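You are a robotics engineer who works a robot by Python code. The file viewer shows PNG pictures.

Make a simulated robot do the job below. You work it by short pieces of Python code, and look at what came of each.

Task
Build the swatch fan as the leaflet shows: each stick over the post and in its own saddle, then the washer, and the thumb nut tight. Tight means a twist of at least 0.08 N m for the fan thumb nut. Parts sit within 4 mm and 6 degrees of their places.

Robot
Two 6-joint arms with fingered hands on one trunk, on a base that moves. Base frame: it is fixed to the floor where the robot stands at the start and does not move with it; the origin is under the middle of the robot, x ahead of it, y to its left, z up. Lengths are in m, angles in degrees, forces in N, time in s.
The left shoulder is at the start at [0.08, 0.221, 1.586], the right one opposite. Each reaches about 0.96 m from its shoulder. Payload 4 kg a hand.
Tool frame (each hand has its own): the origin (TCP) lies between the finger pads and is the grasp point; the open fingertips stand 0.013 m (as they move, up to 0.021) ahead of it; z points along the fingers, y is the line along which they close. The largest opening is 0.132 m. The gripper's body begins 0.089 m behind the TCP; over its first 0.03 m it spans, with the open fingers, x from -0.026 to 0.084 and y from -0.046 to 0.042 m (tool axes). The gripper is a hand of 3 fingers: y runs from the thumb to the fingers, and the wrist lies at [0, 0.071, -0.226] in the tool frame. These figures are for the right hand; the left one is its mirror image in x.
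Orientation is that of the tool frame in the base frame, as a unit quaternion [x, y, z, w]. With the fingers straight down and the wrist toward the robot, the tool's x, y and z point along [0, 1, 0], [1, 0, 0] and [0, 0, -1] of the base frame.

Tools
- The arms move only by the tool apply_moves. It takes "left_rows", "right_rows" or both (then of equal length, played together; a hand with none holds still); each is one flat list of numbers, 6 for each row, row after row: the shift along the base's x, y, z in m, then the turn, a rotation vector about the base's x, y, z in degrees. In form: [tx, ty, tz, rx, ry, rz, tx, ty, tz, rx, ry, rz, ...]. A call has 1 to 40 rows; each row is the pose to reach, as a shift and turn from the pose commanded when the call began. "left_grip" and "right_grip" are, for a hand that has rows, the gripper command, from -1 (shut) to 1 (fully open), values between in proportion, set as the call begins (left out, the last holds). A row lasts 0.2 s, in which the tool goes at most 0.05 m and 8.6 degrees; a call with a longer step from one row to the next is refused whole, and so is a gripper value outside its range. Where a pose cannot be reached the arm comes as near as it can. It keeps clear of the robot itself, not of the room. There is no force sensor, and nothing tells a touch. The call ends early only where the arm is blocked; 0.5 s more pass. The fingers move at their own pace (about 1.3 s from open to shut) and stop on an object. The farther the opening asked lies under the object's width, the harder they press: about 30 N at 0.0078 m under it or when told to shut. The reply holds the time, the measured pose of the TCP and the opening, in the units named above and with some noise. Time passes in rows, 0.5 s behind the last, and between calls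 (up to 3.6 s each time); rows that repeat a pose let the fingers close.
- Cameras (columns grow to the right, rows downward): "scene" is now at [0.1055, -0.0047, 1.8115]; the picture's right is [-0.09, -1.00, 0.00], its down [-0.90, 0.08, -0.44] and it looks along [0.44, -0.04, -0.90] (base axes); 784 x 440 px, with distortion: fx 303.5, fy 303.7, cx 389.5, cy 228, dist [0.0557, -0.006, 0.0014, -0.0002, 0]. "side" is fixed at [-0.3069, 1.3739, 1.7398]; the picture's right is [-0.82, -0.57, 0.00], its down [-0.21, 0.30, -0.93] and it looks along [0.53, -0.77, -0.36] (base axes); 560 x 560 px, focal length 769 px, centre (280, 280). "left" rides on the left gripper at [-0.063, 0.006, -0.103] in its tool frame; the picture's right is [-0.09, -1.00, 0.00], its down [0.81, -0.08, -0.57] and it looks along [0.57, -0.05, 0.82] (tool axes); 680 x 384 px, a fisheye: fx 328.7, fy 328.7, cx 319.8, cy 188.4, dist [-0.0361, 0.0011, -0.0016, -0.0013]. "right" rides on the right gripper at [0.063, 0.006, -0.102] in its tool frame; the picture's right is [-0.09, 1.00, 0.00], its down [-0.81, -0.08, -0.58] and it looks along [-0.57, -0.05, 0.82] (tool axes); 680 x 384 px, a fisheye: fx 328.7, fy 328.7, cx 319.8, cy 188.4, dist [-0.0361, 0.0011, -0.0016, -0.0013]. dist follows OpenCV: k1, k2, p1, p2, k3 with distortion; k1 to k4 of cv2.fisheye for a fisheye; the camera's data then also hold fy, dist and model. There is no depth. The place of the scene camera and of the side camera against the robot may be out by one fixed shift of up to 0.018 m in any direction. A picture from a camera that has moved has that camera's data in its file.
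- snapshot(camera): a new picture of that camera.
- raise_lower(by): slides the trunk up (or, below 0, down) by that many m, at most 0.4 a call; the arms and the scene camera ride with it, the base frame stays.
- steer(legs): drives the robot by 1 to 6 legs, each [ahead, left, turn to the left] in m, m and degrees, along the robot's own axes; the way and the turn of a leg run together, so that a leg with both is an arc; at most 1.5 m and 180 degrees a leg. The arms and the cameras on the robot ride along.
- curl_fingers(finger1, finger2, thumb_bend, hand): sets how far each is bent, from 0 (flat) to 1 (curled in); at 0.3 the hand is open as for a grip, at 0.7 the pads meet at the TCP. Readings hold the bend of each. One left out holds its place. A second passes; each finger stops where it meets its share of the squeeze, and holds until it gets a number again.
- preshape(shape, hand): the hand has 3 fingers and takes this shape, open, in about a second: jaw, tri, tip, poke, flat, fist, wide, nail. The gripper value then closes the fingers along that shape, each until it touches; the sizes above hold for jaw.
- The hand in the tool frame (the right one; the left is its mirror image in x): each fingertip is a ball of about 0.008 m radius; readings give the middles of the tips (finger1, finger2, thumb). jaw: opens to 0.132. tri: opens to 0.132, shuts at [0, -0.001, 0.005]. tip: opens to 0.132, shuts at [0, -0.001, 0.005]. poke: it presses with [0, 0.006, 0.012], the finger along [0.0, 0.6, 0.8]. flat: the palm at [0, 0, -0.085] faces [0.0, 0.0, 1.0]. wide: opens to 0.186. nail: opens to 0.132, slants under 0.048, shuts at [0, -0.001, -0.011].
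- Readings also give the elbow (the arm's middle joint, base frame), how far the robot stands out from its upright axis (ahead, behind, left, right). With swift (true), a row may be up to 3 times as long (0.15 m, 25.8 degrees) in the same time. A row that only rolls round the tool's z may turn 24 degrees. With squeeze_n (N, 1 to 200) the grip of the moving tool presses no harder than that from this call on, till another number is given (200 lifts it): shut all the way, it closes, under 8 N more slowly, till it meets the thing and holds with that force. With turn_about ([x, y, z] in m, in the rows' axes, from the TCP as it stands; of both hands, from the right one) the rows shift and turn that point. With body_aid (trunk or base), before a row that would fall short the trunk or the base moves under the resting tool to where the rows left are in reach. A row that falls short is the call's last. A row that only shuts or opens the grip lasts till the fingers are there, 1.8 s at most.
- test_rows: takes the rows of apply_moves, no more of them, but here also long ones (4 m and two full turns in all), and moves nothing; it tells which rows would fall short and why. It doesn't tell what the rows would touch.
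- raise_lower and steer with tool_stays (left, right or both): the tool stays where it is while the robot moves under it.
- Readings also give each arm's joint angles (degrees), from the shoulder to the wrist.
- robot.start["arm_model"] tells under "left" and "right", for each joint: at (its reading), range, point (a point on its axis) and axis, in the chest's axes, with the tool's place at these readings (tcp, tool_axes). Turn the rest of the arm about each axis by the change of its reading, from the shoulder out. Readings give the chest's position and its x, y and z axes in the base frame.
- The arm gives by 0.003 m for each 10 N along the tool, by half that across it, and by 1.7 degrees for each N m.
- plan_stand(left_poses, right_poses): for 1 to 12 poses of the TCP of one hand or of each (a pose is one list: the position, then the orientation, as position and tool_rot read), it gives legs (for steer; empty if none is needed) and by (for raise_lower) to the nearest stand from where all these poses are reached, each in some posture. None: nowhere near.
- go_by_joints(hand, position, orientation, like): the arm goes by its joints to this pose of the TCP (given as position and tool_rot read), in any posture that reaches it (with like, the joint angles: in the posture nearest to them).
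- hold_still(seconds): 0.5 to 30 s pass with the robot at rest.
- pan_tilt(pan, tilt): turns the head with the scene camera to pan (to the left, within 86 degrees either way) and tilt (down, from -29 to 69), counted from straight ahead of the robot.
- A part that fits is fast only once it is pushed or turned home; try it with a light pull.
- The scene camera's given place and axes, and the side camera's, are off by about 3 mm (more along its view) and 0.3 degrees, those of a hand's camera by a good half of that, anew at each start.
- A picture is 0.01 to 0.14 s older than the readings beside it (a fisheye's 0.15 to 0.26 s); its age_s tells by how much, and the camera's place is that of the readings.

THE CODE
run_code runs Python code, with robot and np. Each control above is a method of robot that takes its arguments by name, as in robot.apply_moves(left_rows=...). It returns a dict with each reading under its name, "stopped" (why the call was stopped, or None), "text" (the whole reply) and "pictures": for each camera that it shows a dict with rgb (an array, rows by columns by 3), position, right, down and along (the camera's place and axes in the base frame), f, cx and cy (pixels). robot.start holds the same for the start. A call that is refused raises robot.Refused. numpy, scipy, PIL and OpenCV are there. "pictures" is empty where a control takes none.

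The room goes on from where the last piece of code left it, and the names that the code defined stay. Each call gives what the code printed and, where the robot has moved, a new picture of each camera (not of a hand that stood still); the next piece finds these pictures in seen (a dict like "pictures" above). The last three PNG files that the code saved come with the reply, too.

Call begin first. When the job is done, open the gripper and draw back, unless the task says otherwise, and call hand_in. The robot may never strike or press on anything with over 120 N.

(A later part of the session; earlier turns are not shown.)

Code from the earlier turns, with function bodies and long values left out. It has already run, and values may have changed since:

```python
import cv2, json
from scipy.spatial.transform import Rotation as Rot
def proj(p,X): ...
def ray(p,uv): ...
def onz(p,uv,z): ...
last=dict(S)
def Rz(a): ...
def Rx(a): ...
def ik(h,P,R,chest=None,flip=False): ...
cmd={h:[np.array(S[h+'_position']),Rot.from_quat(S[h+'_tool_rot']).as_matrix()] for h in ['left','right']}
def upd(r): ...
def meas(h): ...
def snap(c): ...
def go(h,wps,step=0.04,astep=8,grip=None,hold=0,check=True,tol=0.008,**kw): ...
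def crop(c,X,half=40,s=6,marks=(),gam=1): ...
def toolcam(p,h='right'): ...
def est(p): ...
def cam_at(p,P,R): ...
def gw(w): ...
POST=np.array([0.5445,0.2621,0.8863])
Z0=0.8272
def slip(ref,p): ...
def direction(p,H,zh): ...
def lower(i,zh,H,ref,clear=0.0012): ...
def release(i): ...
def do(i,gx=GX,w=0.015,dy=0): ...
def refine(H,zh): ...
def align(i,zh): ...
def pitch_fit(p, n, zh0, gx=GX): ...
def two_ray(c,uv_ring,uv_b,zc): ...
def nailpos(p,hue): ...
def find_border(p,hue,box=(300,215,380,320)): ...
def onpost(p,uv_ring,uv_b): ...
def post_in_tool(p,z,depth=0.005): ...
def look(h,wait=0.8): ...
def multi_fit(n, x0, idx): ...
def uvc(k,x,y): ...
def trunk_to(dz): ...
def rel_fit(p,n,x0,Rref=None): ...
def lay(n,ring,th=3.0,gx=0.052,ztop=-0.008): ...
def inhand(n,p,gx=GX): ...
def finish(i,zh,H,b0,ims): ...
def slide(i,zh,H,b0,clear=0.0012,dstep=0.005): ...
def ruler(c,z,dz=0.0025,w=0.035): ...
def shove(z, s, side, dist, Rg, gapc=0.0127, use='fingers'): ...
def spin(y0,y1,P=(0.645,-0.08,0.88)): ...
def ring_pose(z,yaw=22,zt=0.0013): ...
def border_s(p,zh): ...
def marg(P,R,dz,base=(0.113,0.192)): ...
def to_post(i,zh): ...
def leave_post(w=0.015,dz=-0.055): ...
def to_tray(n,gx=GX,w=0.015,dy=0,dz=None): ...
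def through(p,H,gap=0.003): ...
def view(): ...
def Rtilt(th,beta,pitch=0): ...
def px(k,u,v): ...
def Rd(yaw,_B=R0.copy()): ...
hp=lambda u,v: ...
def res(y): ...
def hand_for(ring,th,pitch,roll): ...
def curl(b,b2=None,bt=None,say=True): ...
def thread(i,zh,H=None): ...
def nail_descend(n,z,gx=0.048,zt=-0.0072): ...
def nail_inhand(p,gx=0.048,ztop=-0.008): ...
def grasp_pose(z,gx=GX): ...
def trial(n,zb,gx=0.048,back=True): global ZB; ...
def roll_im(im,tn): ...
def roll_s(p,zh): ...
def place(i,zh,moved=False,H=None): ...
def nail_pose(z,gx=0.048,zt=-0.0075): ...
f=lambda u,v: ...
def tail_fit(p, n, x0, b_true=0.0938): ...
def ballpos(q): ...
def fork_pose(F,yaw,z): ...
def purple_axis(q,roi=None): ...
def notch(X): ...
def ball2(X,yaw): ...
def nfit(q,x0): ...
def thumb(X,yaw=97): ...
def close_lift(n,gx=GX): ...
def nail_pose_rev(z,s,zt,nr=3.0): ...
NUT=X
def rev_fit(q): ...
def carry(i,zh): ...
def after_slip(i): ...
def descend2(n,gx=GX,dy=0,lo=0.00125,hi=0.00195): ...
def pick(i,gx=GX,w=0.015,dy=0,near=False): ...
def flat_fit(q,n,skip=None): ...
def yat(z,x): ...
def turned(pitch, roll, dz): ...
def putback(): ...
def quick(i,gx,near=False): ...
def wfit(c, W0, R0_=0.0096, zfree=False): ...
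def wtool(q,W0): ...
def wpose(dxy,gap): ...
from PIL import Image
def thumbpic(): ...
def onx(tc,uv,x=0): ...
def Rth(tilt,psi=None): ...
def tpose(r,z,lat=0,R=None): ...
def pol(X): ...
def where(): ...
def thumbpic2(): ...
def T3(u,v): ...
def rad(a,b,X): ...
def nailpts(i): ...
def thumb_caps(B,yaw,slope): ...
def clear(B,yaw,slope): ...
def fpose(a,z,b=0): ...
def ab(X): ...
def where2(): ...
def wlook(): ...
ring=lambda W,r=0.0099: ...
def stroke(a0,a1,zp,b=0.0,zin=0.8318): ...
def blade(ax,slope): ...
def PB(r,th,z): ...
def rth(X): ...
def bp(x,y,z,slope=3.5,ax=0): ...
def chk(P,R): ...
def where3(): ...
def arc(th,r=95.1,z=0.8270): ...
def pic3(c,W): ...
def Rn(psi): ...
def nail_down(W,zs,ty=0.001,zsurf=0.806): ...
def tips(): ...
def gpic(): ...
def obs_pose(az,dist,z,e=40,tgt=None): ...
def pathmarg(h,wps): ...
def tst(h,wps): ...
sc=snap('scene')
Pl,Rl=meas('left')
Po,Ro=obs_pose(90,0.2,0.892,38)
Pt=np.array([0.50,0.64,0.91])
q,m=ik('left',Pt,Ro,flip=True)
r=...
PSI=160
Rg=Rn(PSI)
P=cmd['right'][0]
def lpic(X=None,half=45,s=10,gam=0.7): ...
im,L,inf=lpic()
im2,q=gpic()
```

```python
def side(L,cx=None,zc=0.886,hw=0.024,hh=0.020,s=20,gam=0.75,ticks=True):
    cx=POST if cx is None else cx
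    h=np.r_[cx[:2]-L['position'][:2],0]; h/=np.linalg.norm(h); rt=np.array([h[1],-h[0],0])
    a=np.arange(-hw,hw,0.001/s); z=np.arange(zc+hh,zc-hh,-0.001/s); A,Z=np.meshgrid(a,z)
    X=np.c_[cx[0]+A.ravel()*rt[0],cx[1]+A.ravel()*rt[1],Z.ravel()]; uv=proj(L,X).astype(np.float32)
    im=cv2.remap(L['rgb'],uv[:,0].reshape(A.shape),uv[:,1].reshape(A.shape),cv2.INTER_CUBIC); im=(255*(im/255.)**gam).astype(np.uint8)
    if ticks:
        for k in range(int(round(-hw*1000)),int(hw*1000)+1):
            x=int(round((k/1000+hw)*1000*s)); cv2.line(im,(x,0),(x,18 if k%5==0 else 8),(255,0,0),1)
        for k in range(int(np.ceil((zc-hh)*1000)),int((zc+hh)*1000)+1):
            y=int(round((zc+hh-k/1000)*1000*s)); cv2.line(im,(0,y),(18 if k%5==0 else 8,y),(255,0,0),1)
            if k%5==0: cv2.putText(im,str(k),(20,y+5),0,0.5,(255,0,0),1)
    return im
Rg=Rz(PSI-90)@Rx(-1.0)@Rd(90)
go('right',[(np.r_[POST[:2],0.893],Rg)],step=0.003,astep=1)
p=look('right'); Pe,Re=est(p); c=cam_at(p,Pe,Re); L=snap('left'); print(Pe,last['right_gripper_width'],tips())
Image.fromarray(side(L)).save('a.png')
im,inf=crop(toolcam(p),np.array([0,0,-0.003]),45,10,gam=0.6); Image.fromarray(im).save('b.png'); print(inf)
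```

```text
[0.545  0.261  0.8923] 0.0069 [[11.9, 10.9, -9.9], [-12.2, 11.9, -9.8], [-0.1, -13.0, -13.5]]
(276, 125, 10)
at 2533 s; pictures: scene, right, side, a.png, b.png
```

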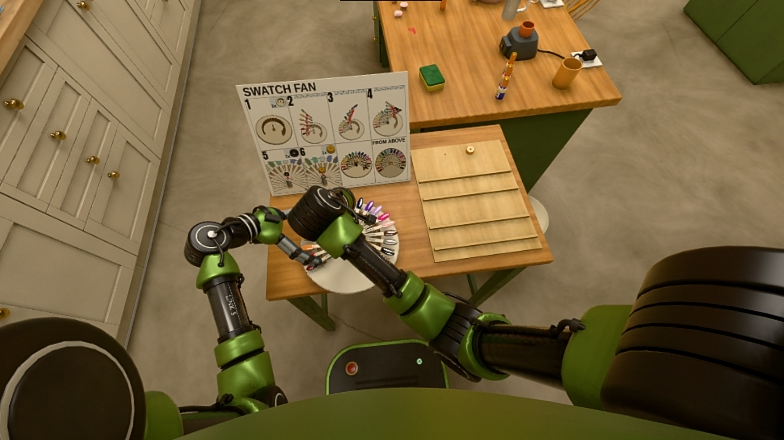

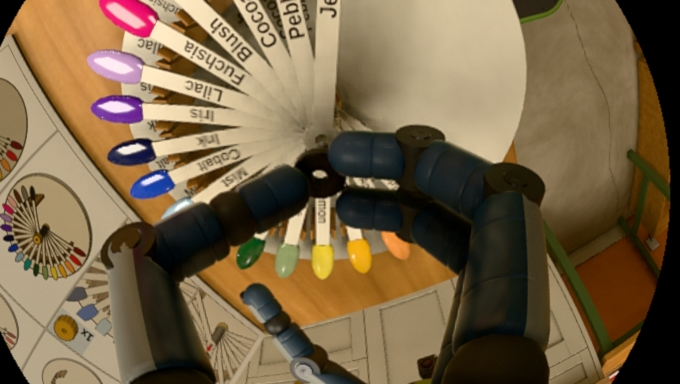

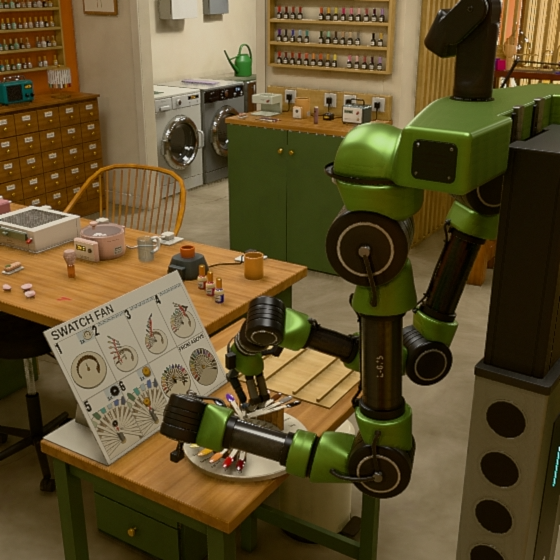

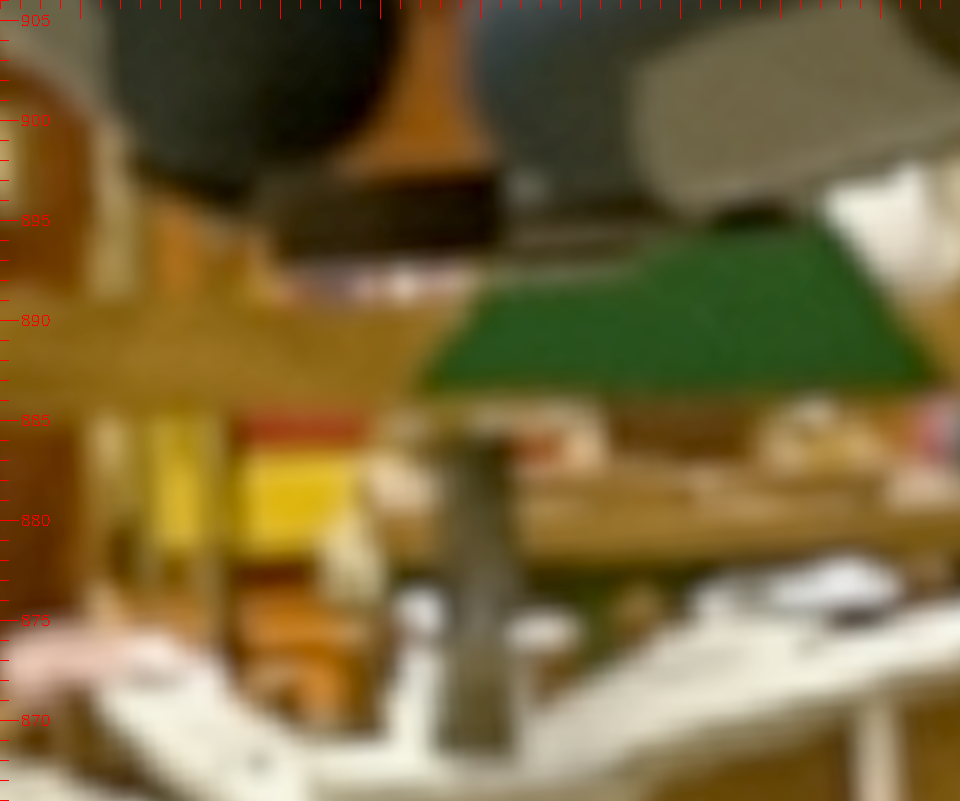

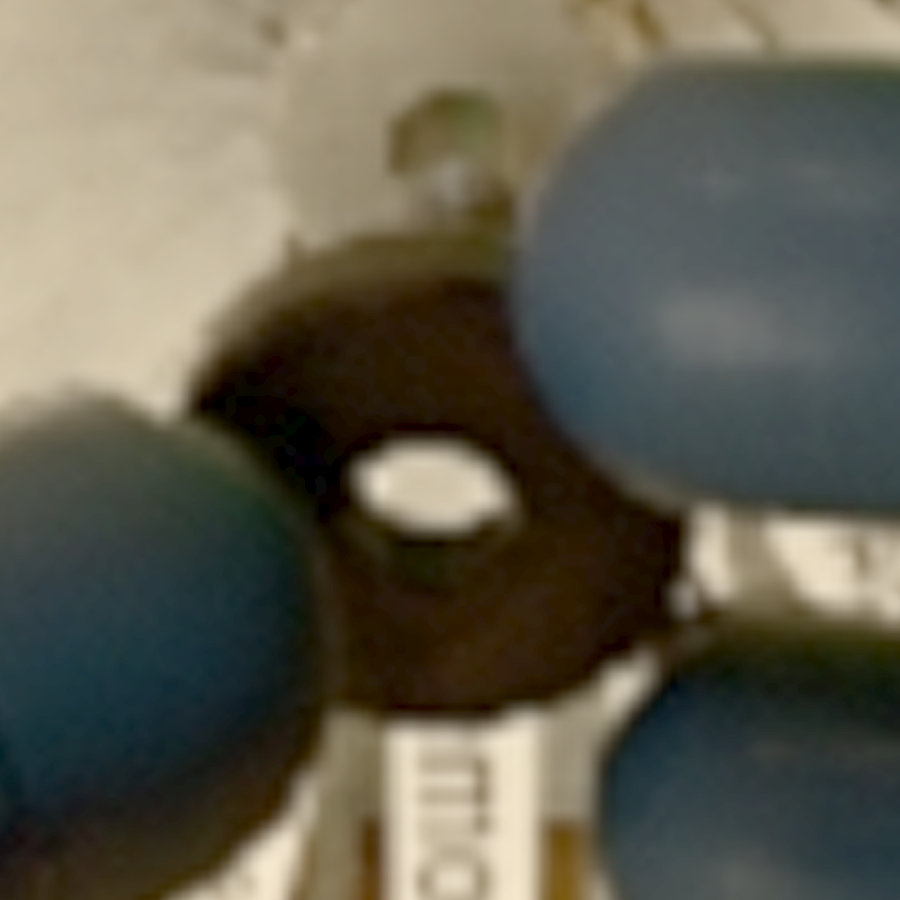

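```python
u0,v0,s=inf
def toolz(tc,uv,z):
    d=np.array(ray(tc,np.array(uv,float))).reshape(3); o=tc['position']; return o+d*(z-o[2])/d[2]
Hm=toolz(toolcam(p),(u0+433/s,v0+485/s),-0.0046); print('hole tool',Hm*1000,'world',Pe+Re@Hm)
print('post base',onz(c,(u0+452/s,v0+150/s),0.8704))
marks=[(np.r_[POST[:2],0.8704]+ring(np.zeros(3),0.003),(255,0,0)),(POST+ring(np.zeros(3),0.0014),(0,255,0)),(Pe+Re@Hm+[0,0,0.002]+ring(np.zeros(3),0.0099),(0,255,255)),(Pe+Re@Hm-[0,0,0.002]+ring(np.zeros(3),0.0099),(0,0,255)),(Pe+Re@Hm+[0,0,0.002]+ring(np.zeros(3),0.003),(0,255,255)),(Pe+Re@Hm-[0,0,0.002]+ring(np.zeros(3),0.003),(0,0,255))]
Image.fromarray(crop(c,Pe+Re@np.array([0,0,-0.003]),45,10,marks=marks,gam=0.6)[0]).save('b.png')
```

```text
hole tool [-0.5684 -0.5706 -4.6   ] world [0.5456 0.2614 0.8969]
post base [[0.545  0.2611 0.8704]]
at 2533 s; pictures: b.png
```

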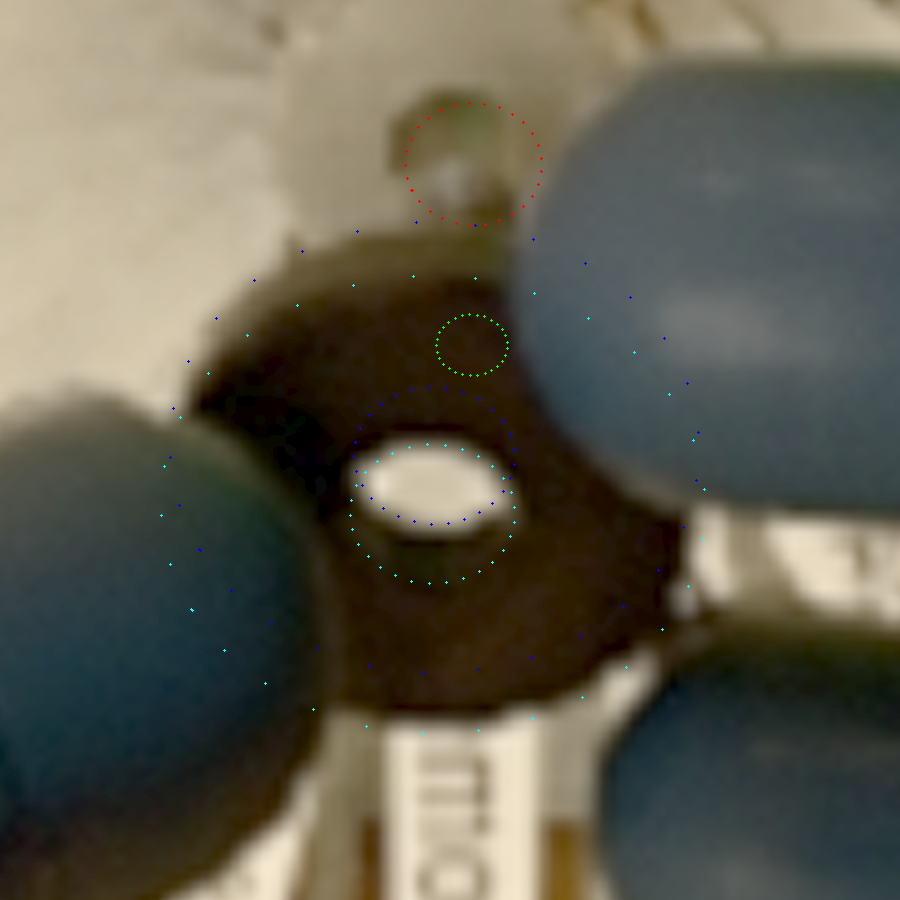

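```python
PB0=np.array([0.5450,0.2611])
def both(zc=0.884):
    p=look('right'); Pe,Re=est(p); c=cam_at(p,Pe,Re); L=snap('left'); print('est',Pe,'cmd',cmd['right'][0],'hole',Pe+Re@Hm,last['right_gripper_width'],tips())
    a=side(L,zc=zc,hh=0.0225)
    marks=[(np.r_[PB0,0.8704]+ring(np.zeros(3),0.003),(255,0,0)),(np.r_[PB0,0.8863]+ring(np.zeros(3),0.0014),(0,255,0))]
    b=crop(c,Pe+Re@np.array([0,0,-0.003]),45,10,marks=marks,gam=0.6)[0]
    Image.fromarray(np.hstack([a[:900],b[:a.shape[0]]])).save('a.png'); return Pe,Re,c,L
P=cmd['right'][0]+[-0.0008,-0.0003,-0.0063]
go('right',[(P,Rg)],step=0.002); Pe,Re,c,L=both()
```

```text
est [0.5443 0.2607 0.8875] cmd [0.5437 0.2618 0.8867] hole [0.545  0.2611 0.8921] 0.0069 [[11.9, 10.9, -9.9], [-12.2, 11.9, -9.8], [-0.1, -13.0, -13.5]]
at 2535 s; pictures: scene, right, side, a.png
```

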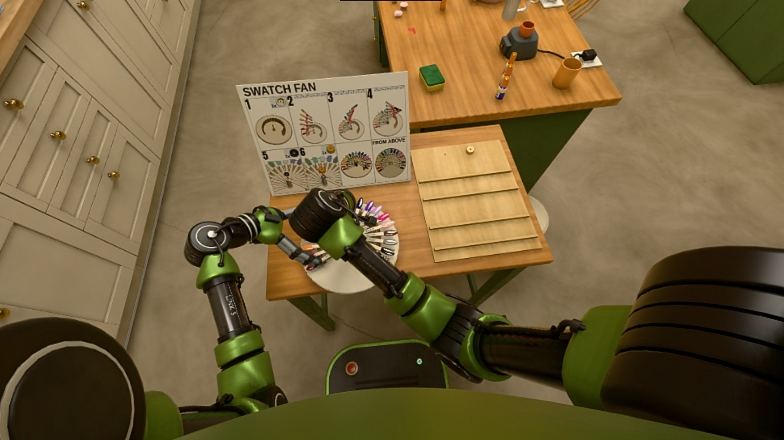

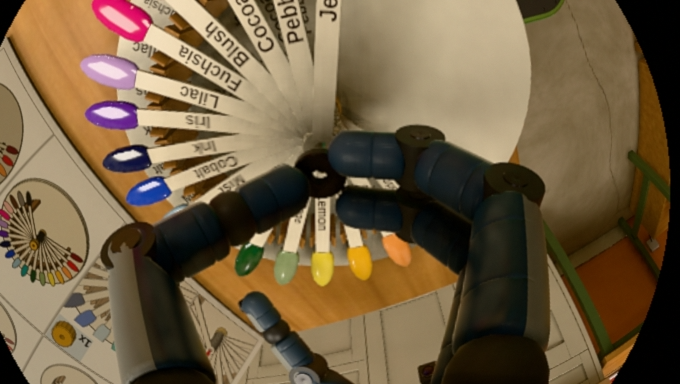

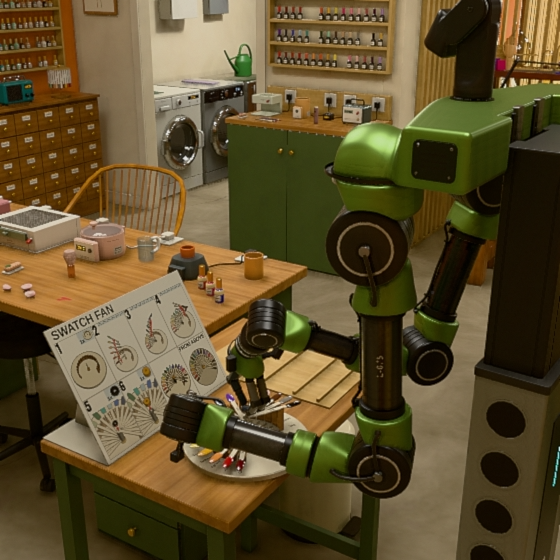

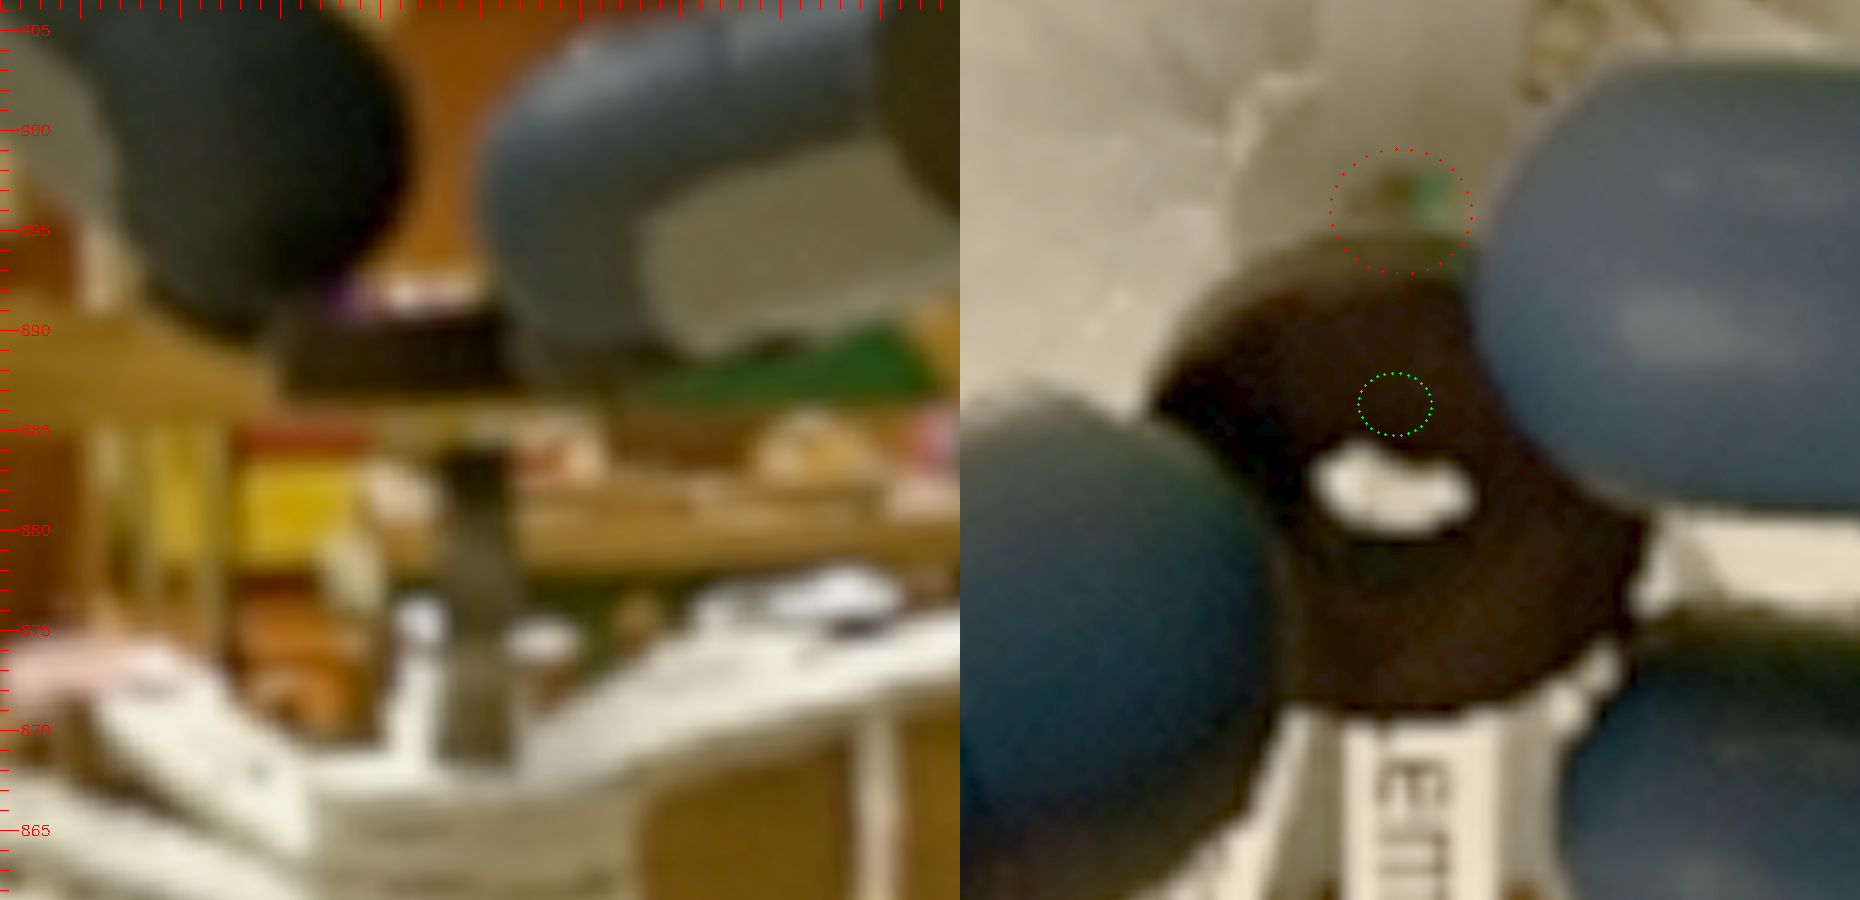

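```python
P=cmd['right'][0]+[-0.0005,0.0002,-0.007]
go('right',[(P+[0,0,0.006],Rg),(P,Rg)],step=0.001); Pe,Re,c,L=both(0.88)
```

```text
est [0.5435 0.261  0.8803] cmd [0.5432 0.262  0.8797] hole [0.5441 0.2614 0.8849] 0.0 [[12.1, 3.7, -10.6], [-12.1, 3.5, -11.2], [-0.1, -5.9, -12.8]]
at 2539 s; pictures: scene, right, side, a.png
```

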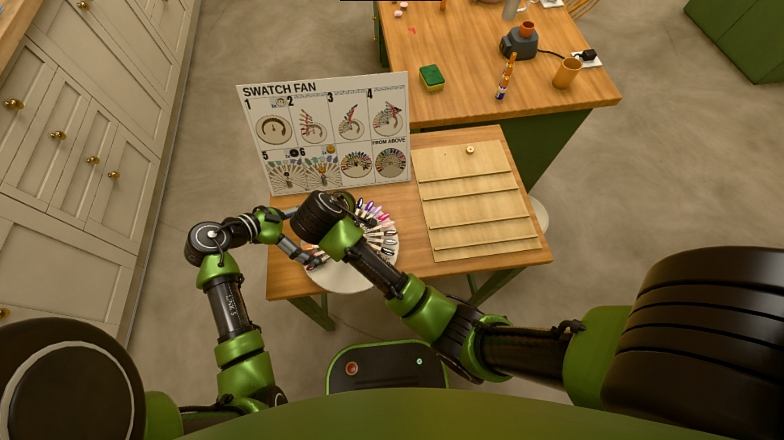

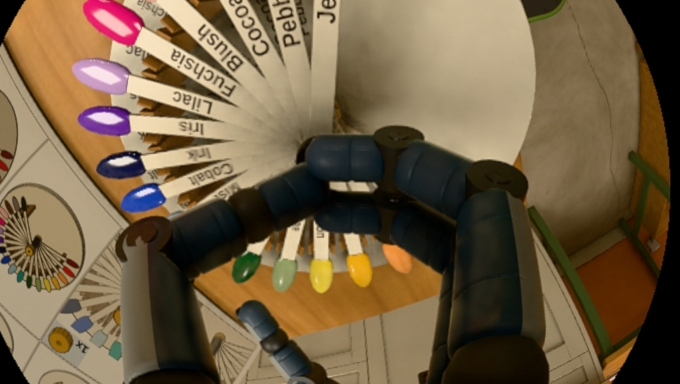

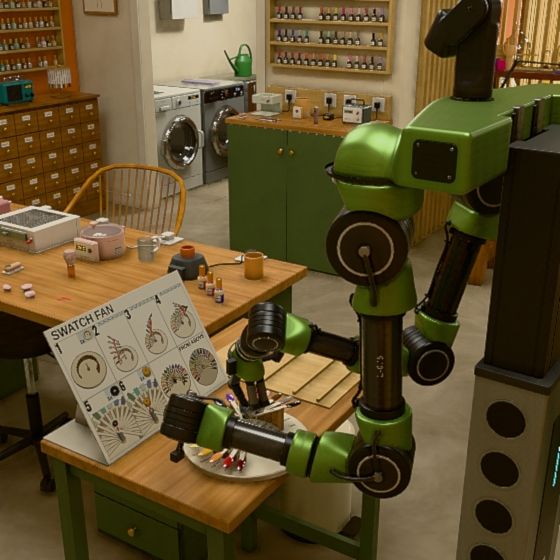

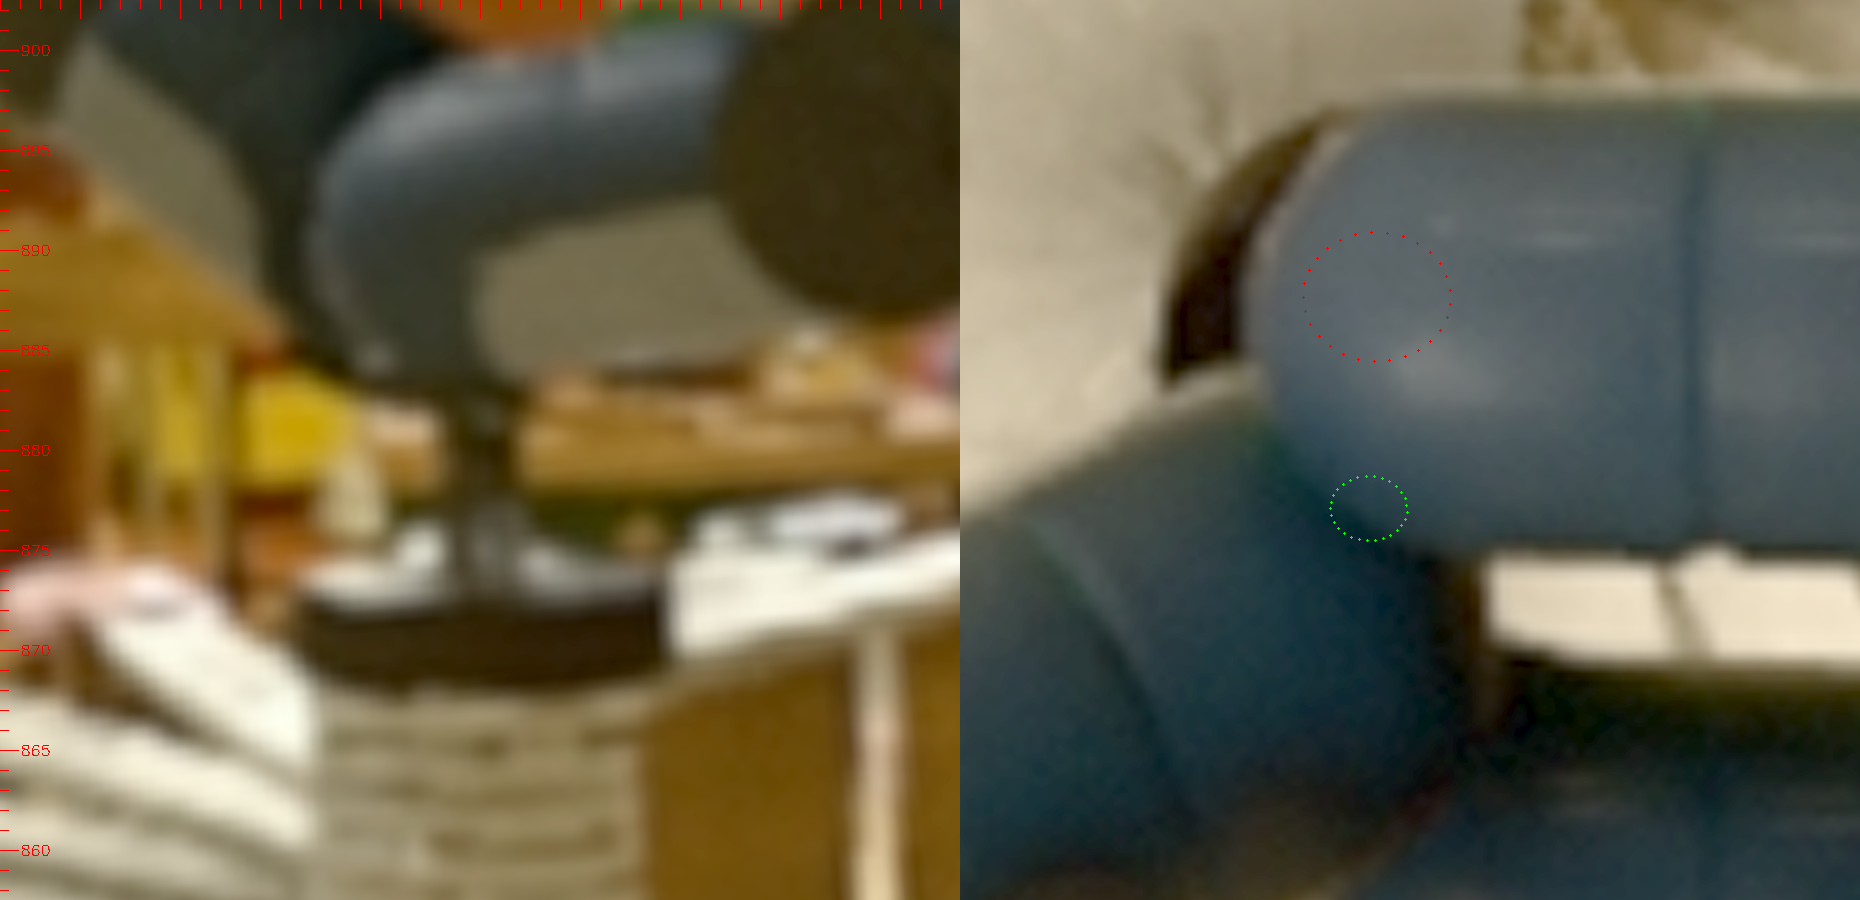

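```python
P=cmd['right'][0].copy()
go('right',[(P+[0,0,0.001],Rg)],grip=gw(0.04),hold=6,check=False); print(tips())
go('right',[(P+[0,0,0.03],Rg)],step=0.008)
p=look('right'); Pe,Re=est(p); c=cam_at(p,Pe,Re); L=snap('left')
Image.fromarray(side(L,zc=0.857,hw=0.14,hh=0.045,s=6.5,ticks=False)).save('a.png')
Image.fromarray(np.hstack([side(L,zc=0.87,hh=0.0225)[:900],crop(c,np.r_[PB0,0.876],45,10,gam=0.7)[0]])).save('b.png')
```

```text
[[12.3, 27.6, -10.8], [-11.5, 28.3, -10.9], [0.0, -29.7, -12.3]]
at 2542 s; pictures: scene, right, side, a.png, b.png
```

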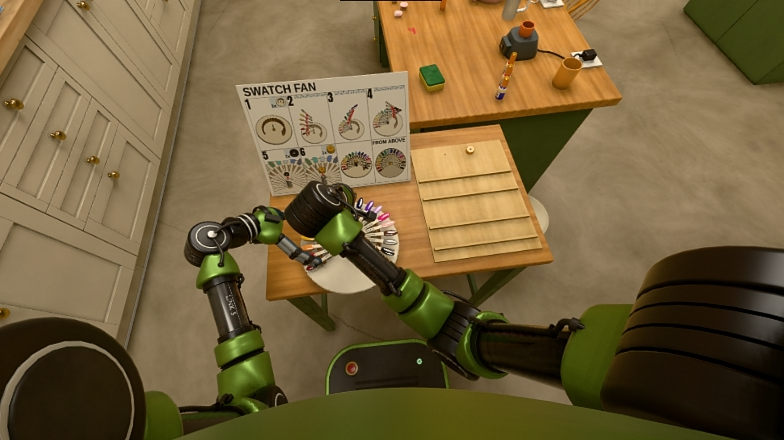

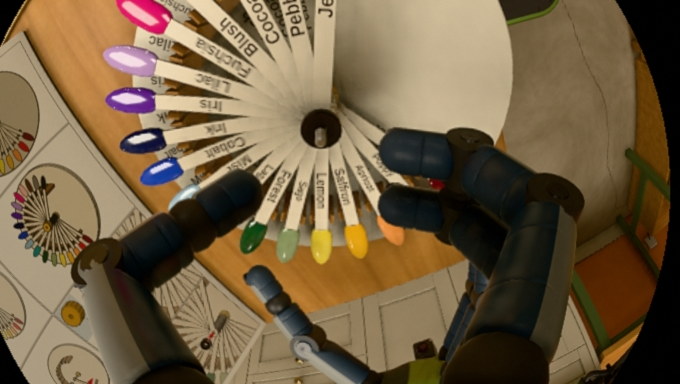

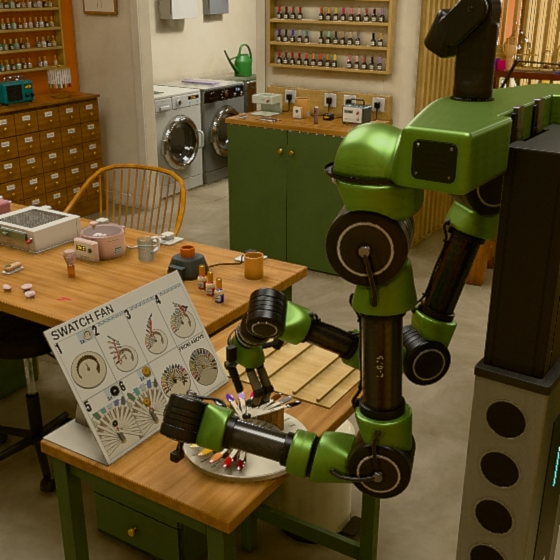

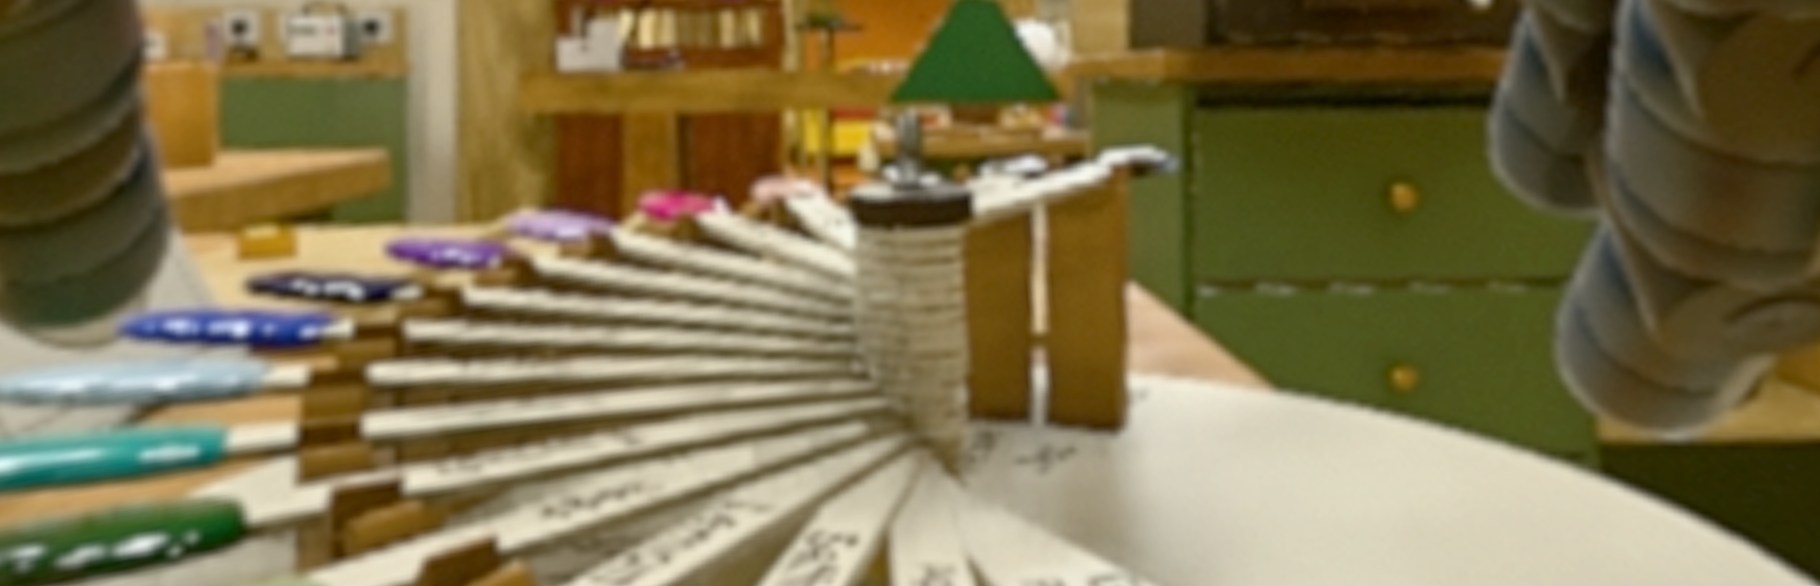

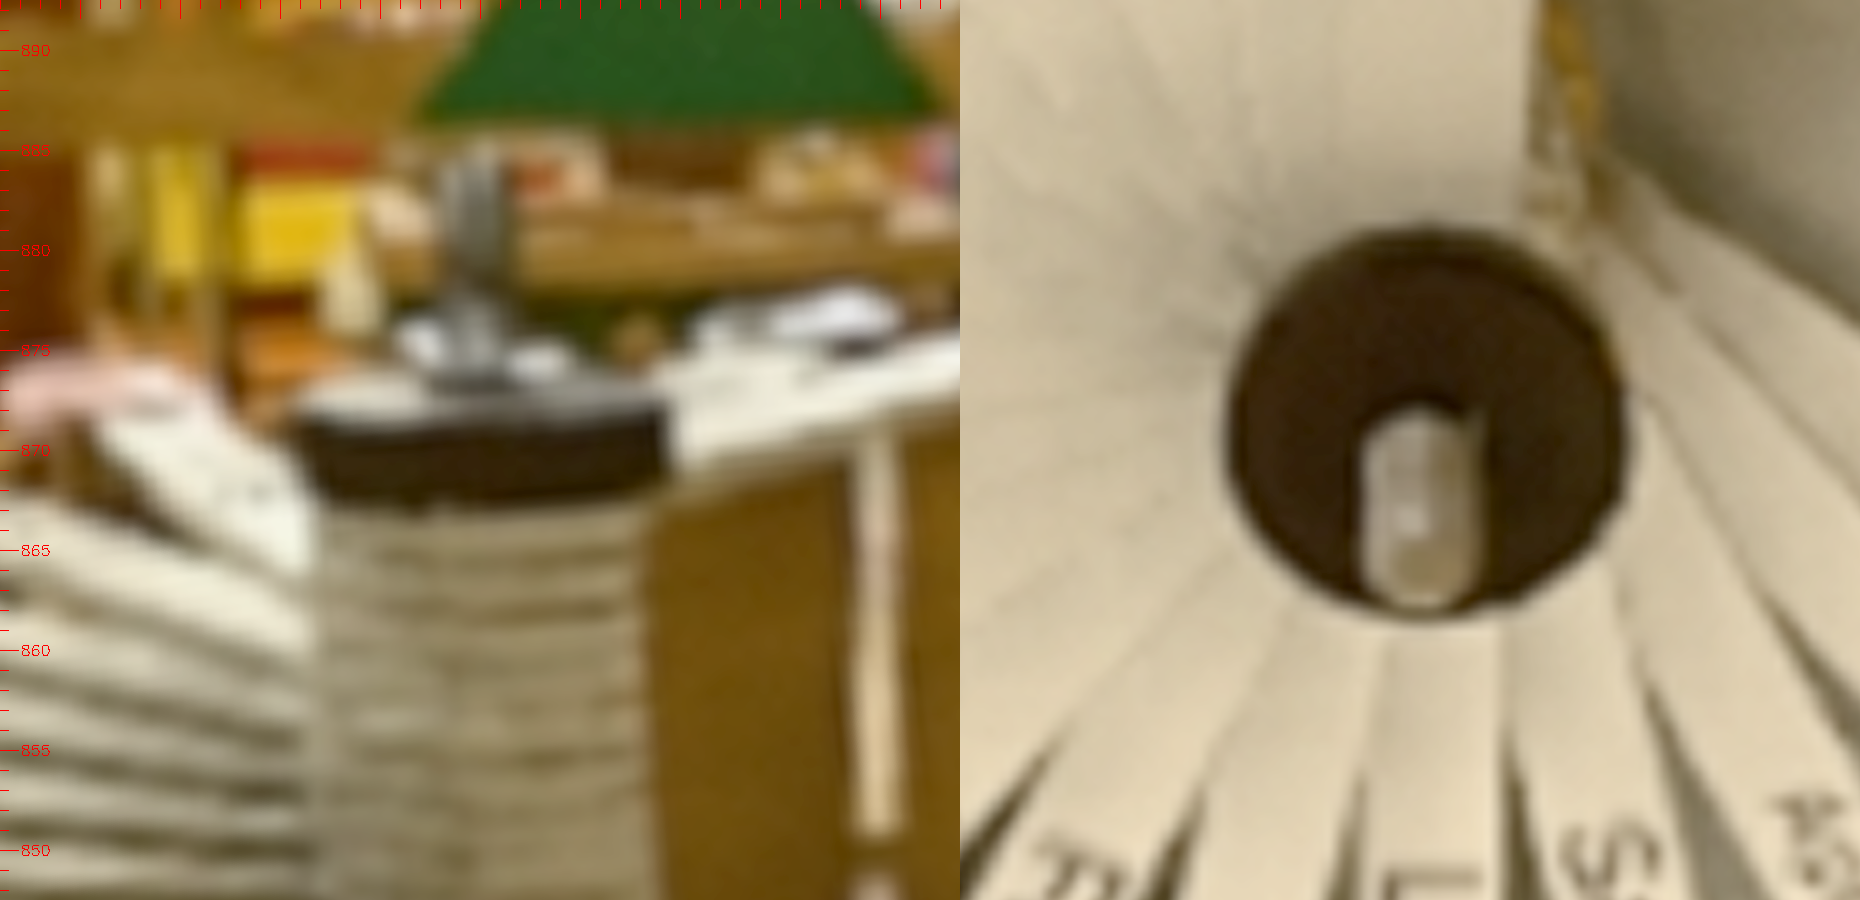

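```python
S=3; im=cv2.resize(L['rgb'],None,fx=S,fy=S,interpolation=cv2.INTER_CUBIC)
pts=[]
for i in range(18):
    X=PB(113,120.86-14*i,Z0+0.0024*i+0.002-0.002); q=proj(L,X)[0]; pts.append(q)
    cv2.drawMarker(im,(int(q[0]*S+1),int(q[1]*S+1)),(0,255,0),cv2.MARKER_CROSS,7,1)
im=im[0:620,330:1680][::-1,::-1]
Image.fromarray(im.copy()).save('a.png')
S=8; im=cv2.resize(L['rgb'],None,fx=S,fy=S,interpolation=cv2.INTER_CUBIC)
for q in pts: cv2.drawMarker(im,(int(q[0]*S+3.5),int(q[1]*S+3.5)),(0,255,0),cv2.MARKER_CROSS,13,1)
Image.fromarray(im[130*S:195*S,230*S:470*S][::-1,::-1].copy()).save('b.png')
```

```text
at 2542 s; pictures: a.png, b.png
```

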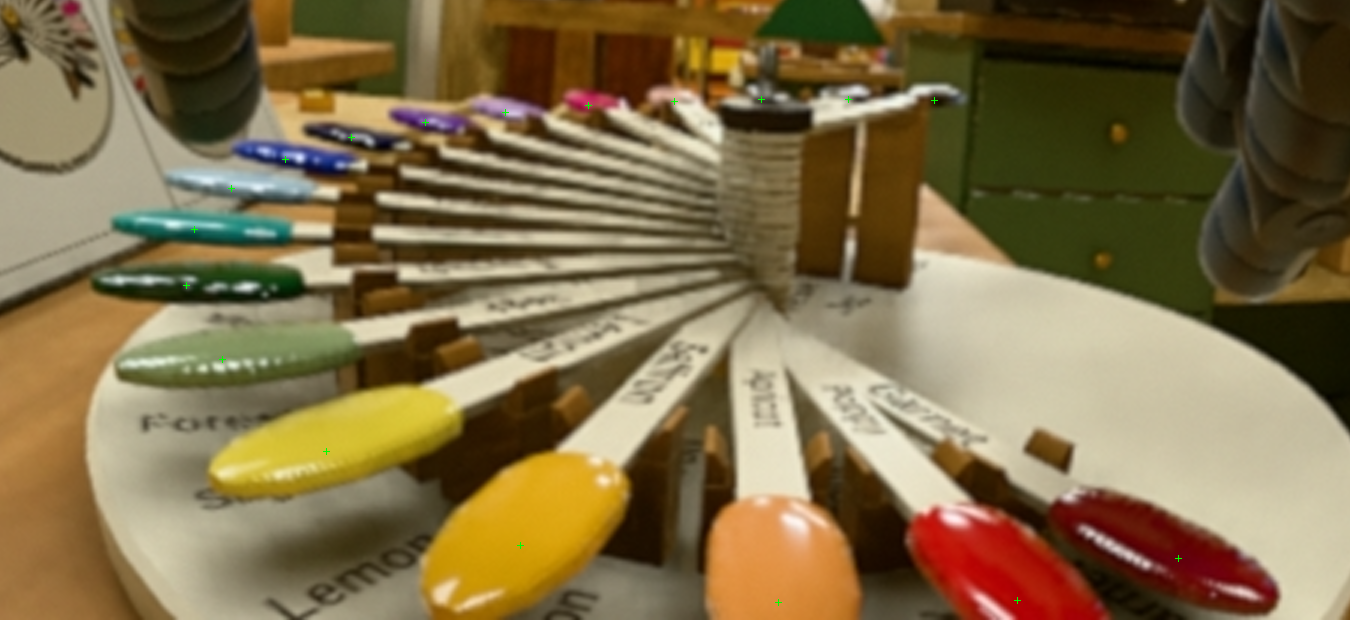

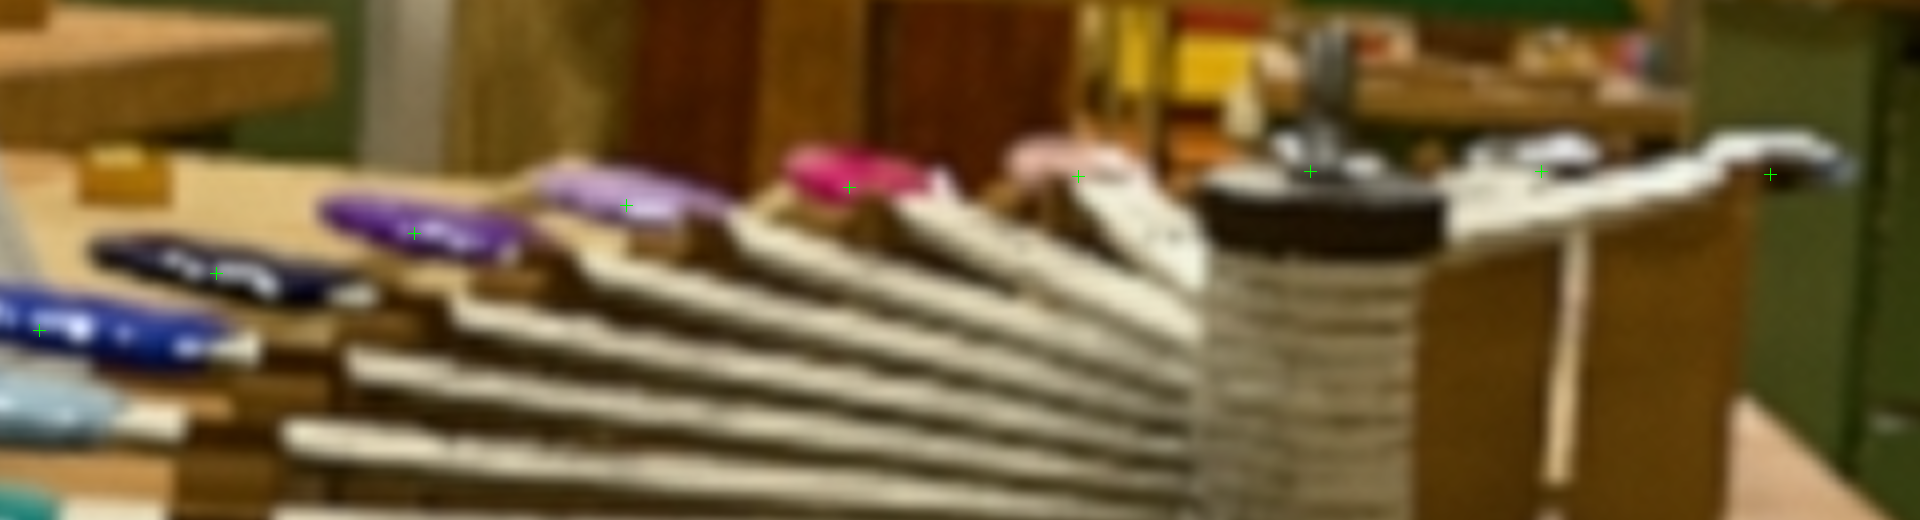

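```python
print(NUT)
for psi in (100,110,120,130,140,150,160,170):
    print(psi,[round(marg(np.r_[NUT[:2],0.821],Rd(psi),dz)) for dz in (-0.15,-0.18,-0.21,-0.24)],[round(marg(np.r_[NUT[:2],0.87],Rd(psi),dz)) for dz in (-0.21,)])
go('right',[(np.r_[POST[:2],0.95],Rd(160))],step=0.02)
go('right',[(np.array([0.60,0.10,0.96]),Rd(150))],step=0.03)
upd(robot.preshape(shape='tri',hand='right'))
wp=[(np.array([0.70,-0.08,0.93]),Rd(145)),(np.r_[NUT[:2],0.875],Rd(140))]
print(tst('right',wp))
```

```text
[ 0.8408 -0.1345  0.8206]
100 [-53, -51, 14, 32] [35]
110 [-52, -50, 30, 40] [40]
120 [-51, 25, 37, 45] [44]
130 [-50, 33, 43, 44] [42]
140 [24, 38, 35, 33] [31]
150 [29, 25, 22, 20] [19]
160 [12, 10, 8, 7] [6]
170 [-6, -7, -7, -7] [-7]
OK
at 2547 s; pictures: scene, right, side
```

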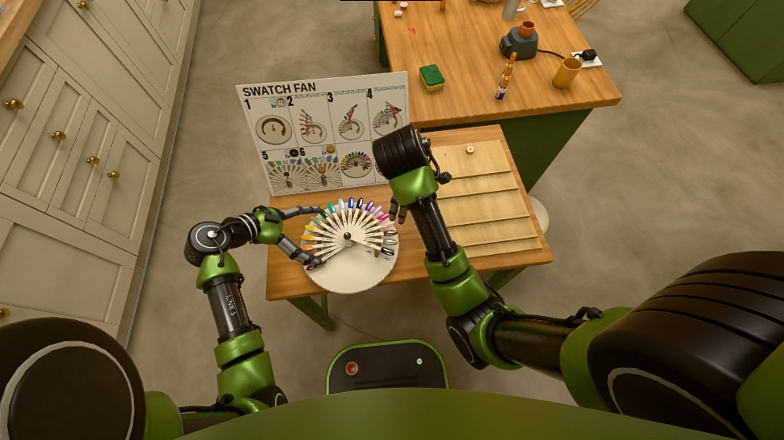

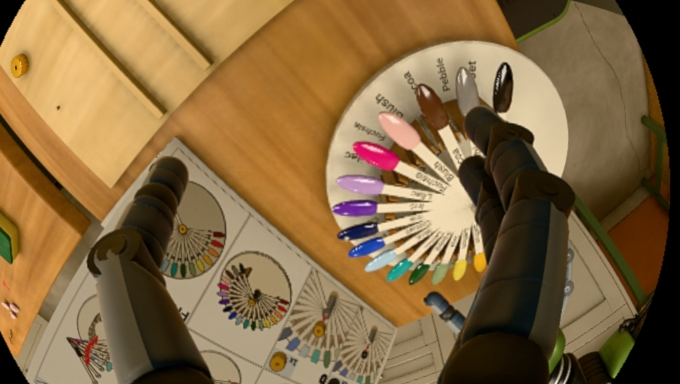

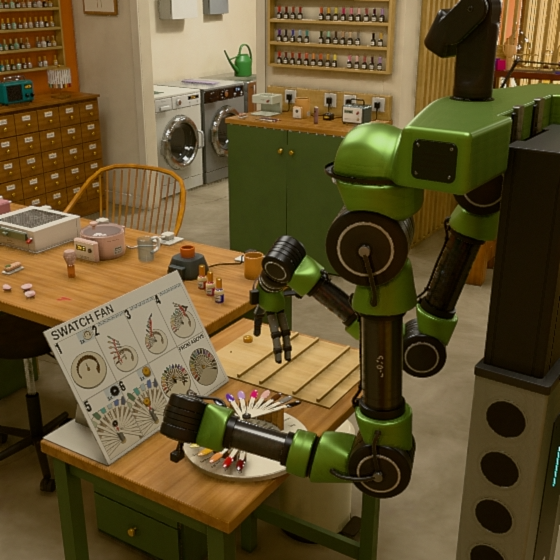

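```python
PSI=135; Rg=Rd(PSI)
go('right',[(np.array([0.70,-0.08,0.93]),Rd(142)),(np.r_[NUT[:2],0.875],Rg)],step=0.03,grip=gw(0.05))
VV=[]
ex=Rg[:,0]; ey=Rg[:,1]
for d,z in ((-0.035*ex,0.86),(0.03*ey,0.85),(0*ex,0.845)):
    go('right',[(np.r_[NUT[:2],z]+d,Rg)],step=0.015); p=look('right'); Pe,Re=est(p); VV.append(cam_at(p,Pe,Re))
print(tips())
ims=[crop(c,NUT-[0,0,0.004],40,8,marks=[(ring(NUT,0.0123),(255,0,0)),(ring(NUT-[0,0,0.0123],0.0123),(0,0,255))]) for c in VV]
Image.fromarray(np.hstack([i[0] for i in ims])).save('a.png'); print([i[1] for i in ims])
```

```text
[[12.9, 32.7, 5.8], [-11.7, 32.8, 5.3], [0.4, -34.5, 3.7]]
[(274, 14, 8), (220, 97, 8), (281, 94, 8)]
at 2556 s; pictures: scene, right, side, a.png
```

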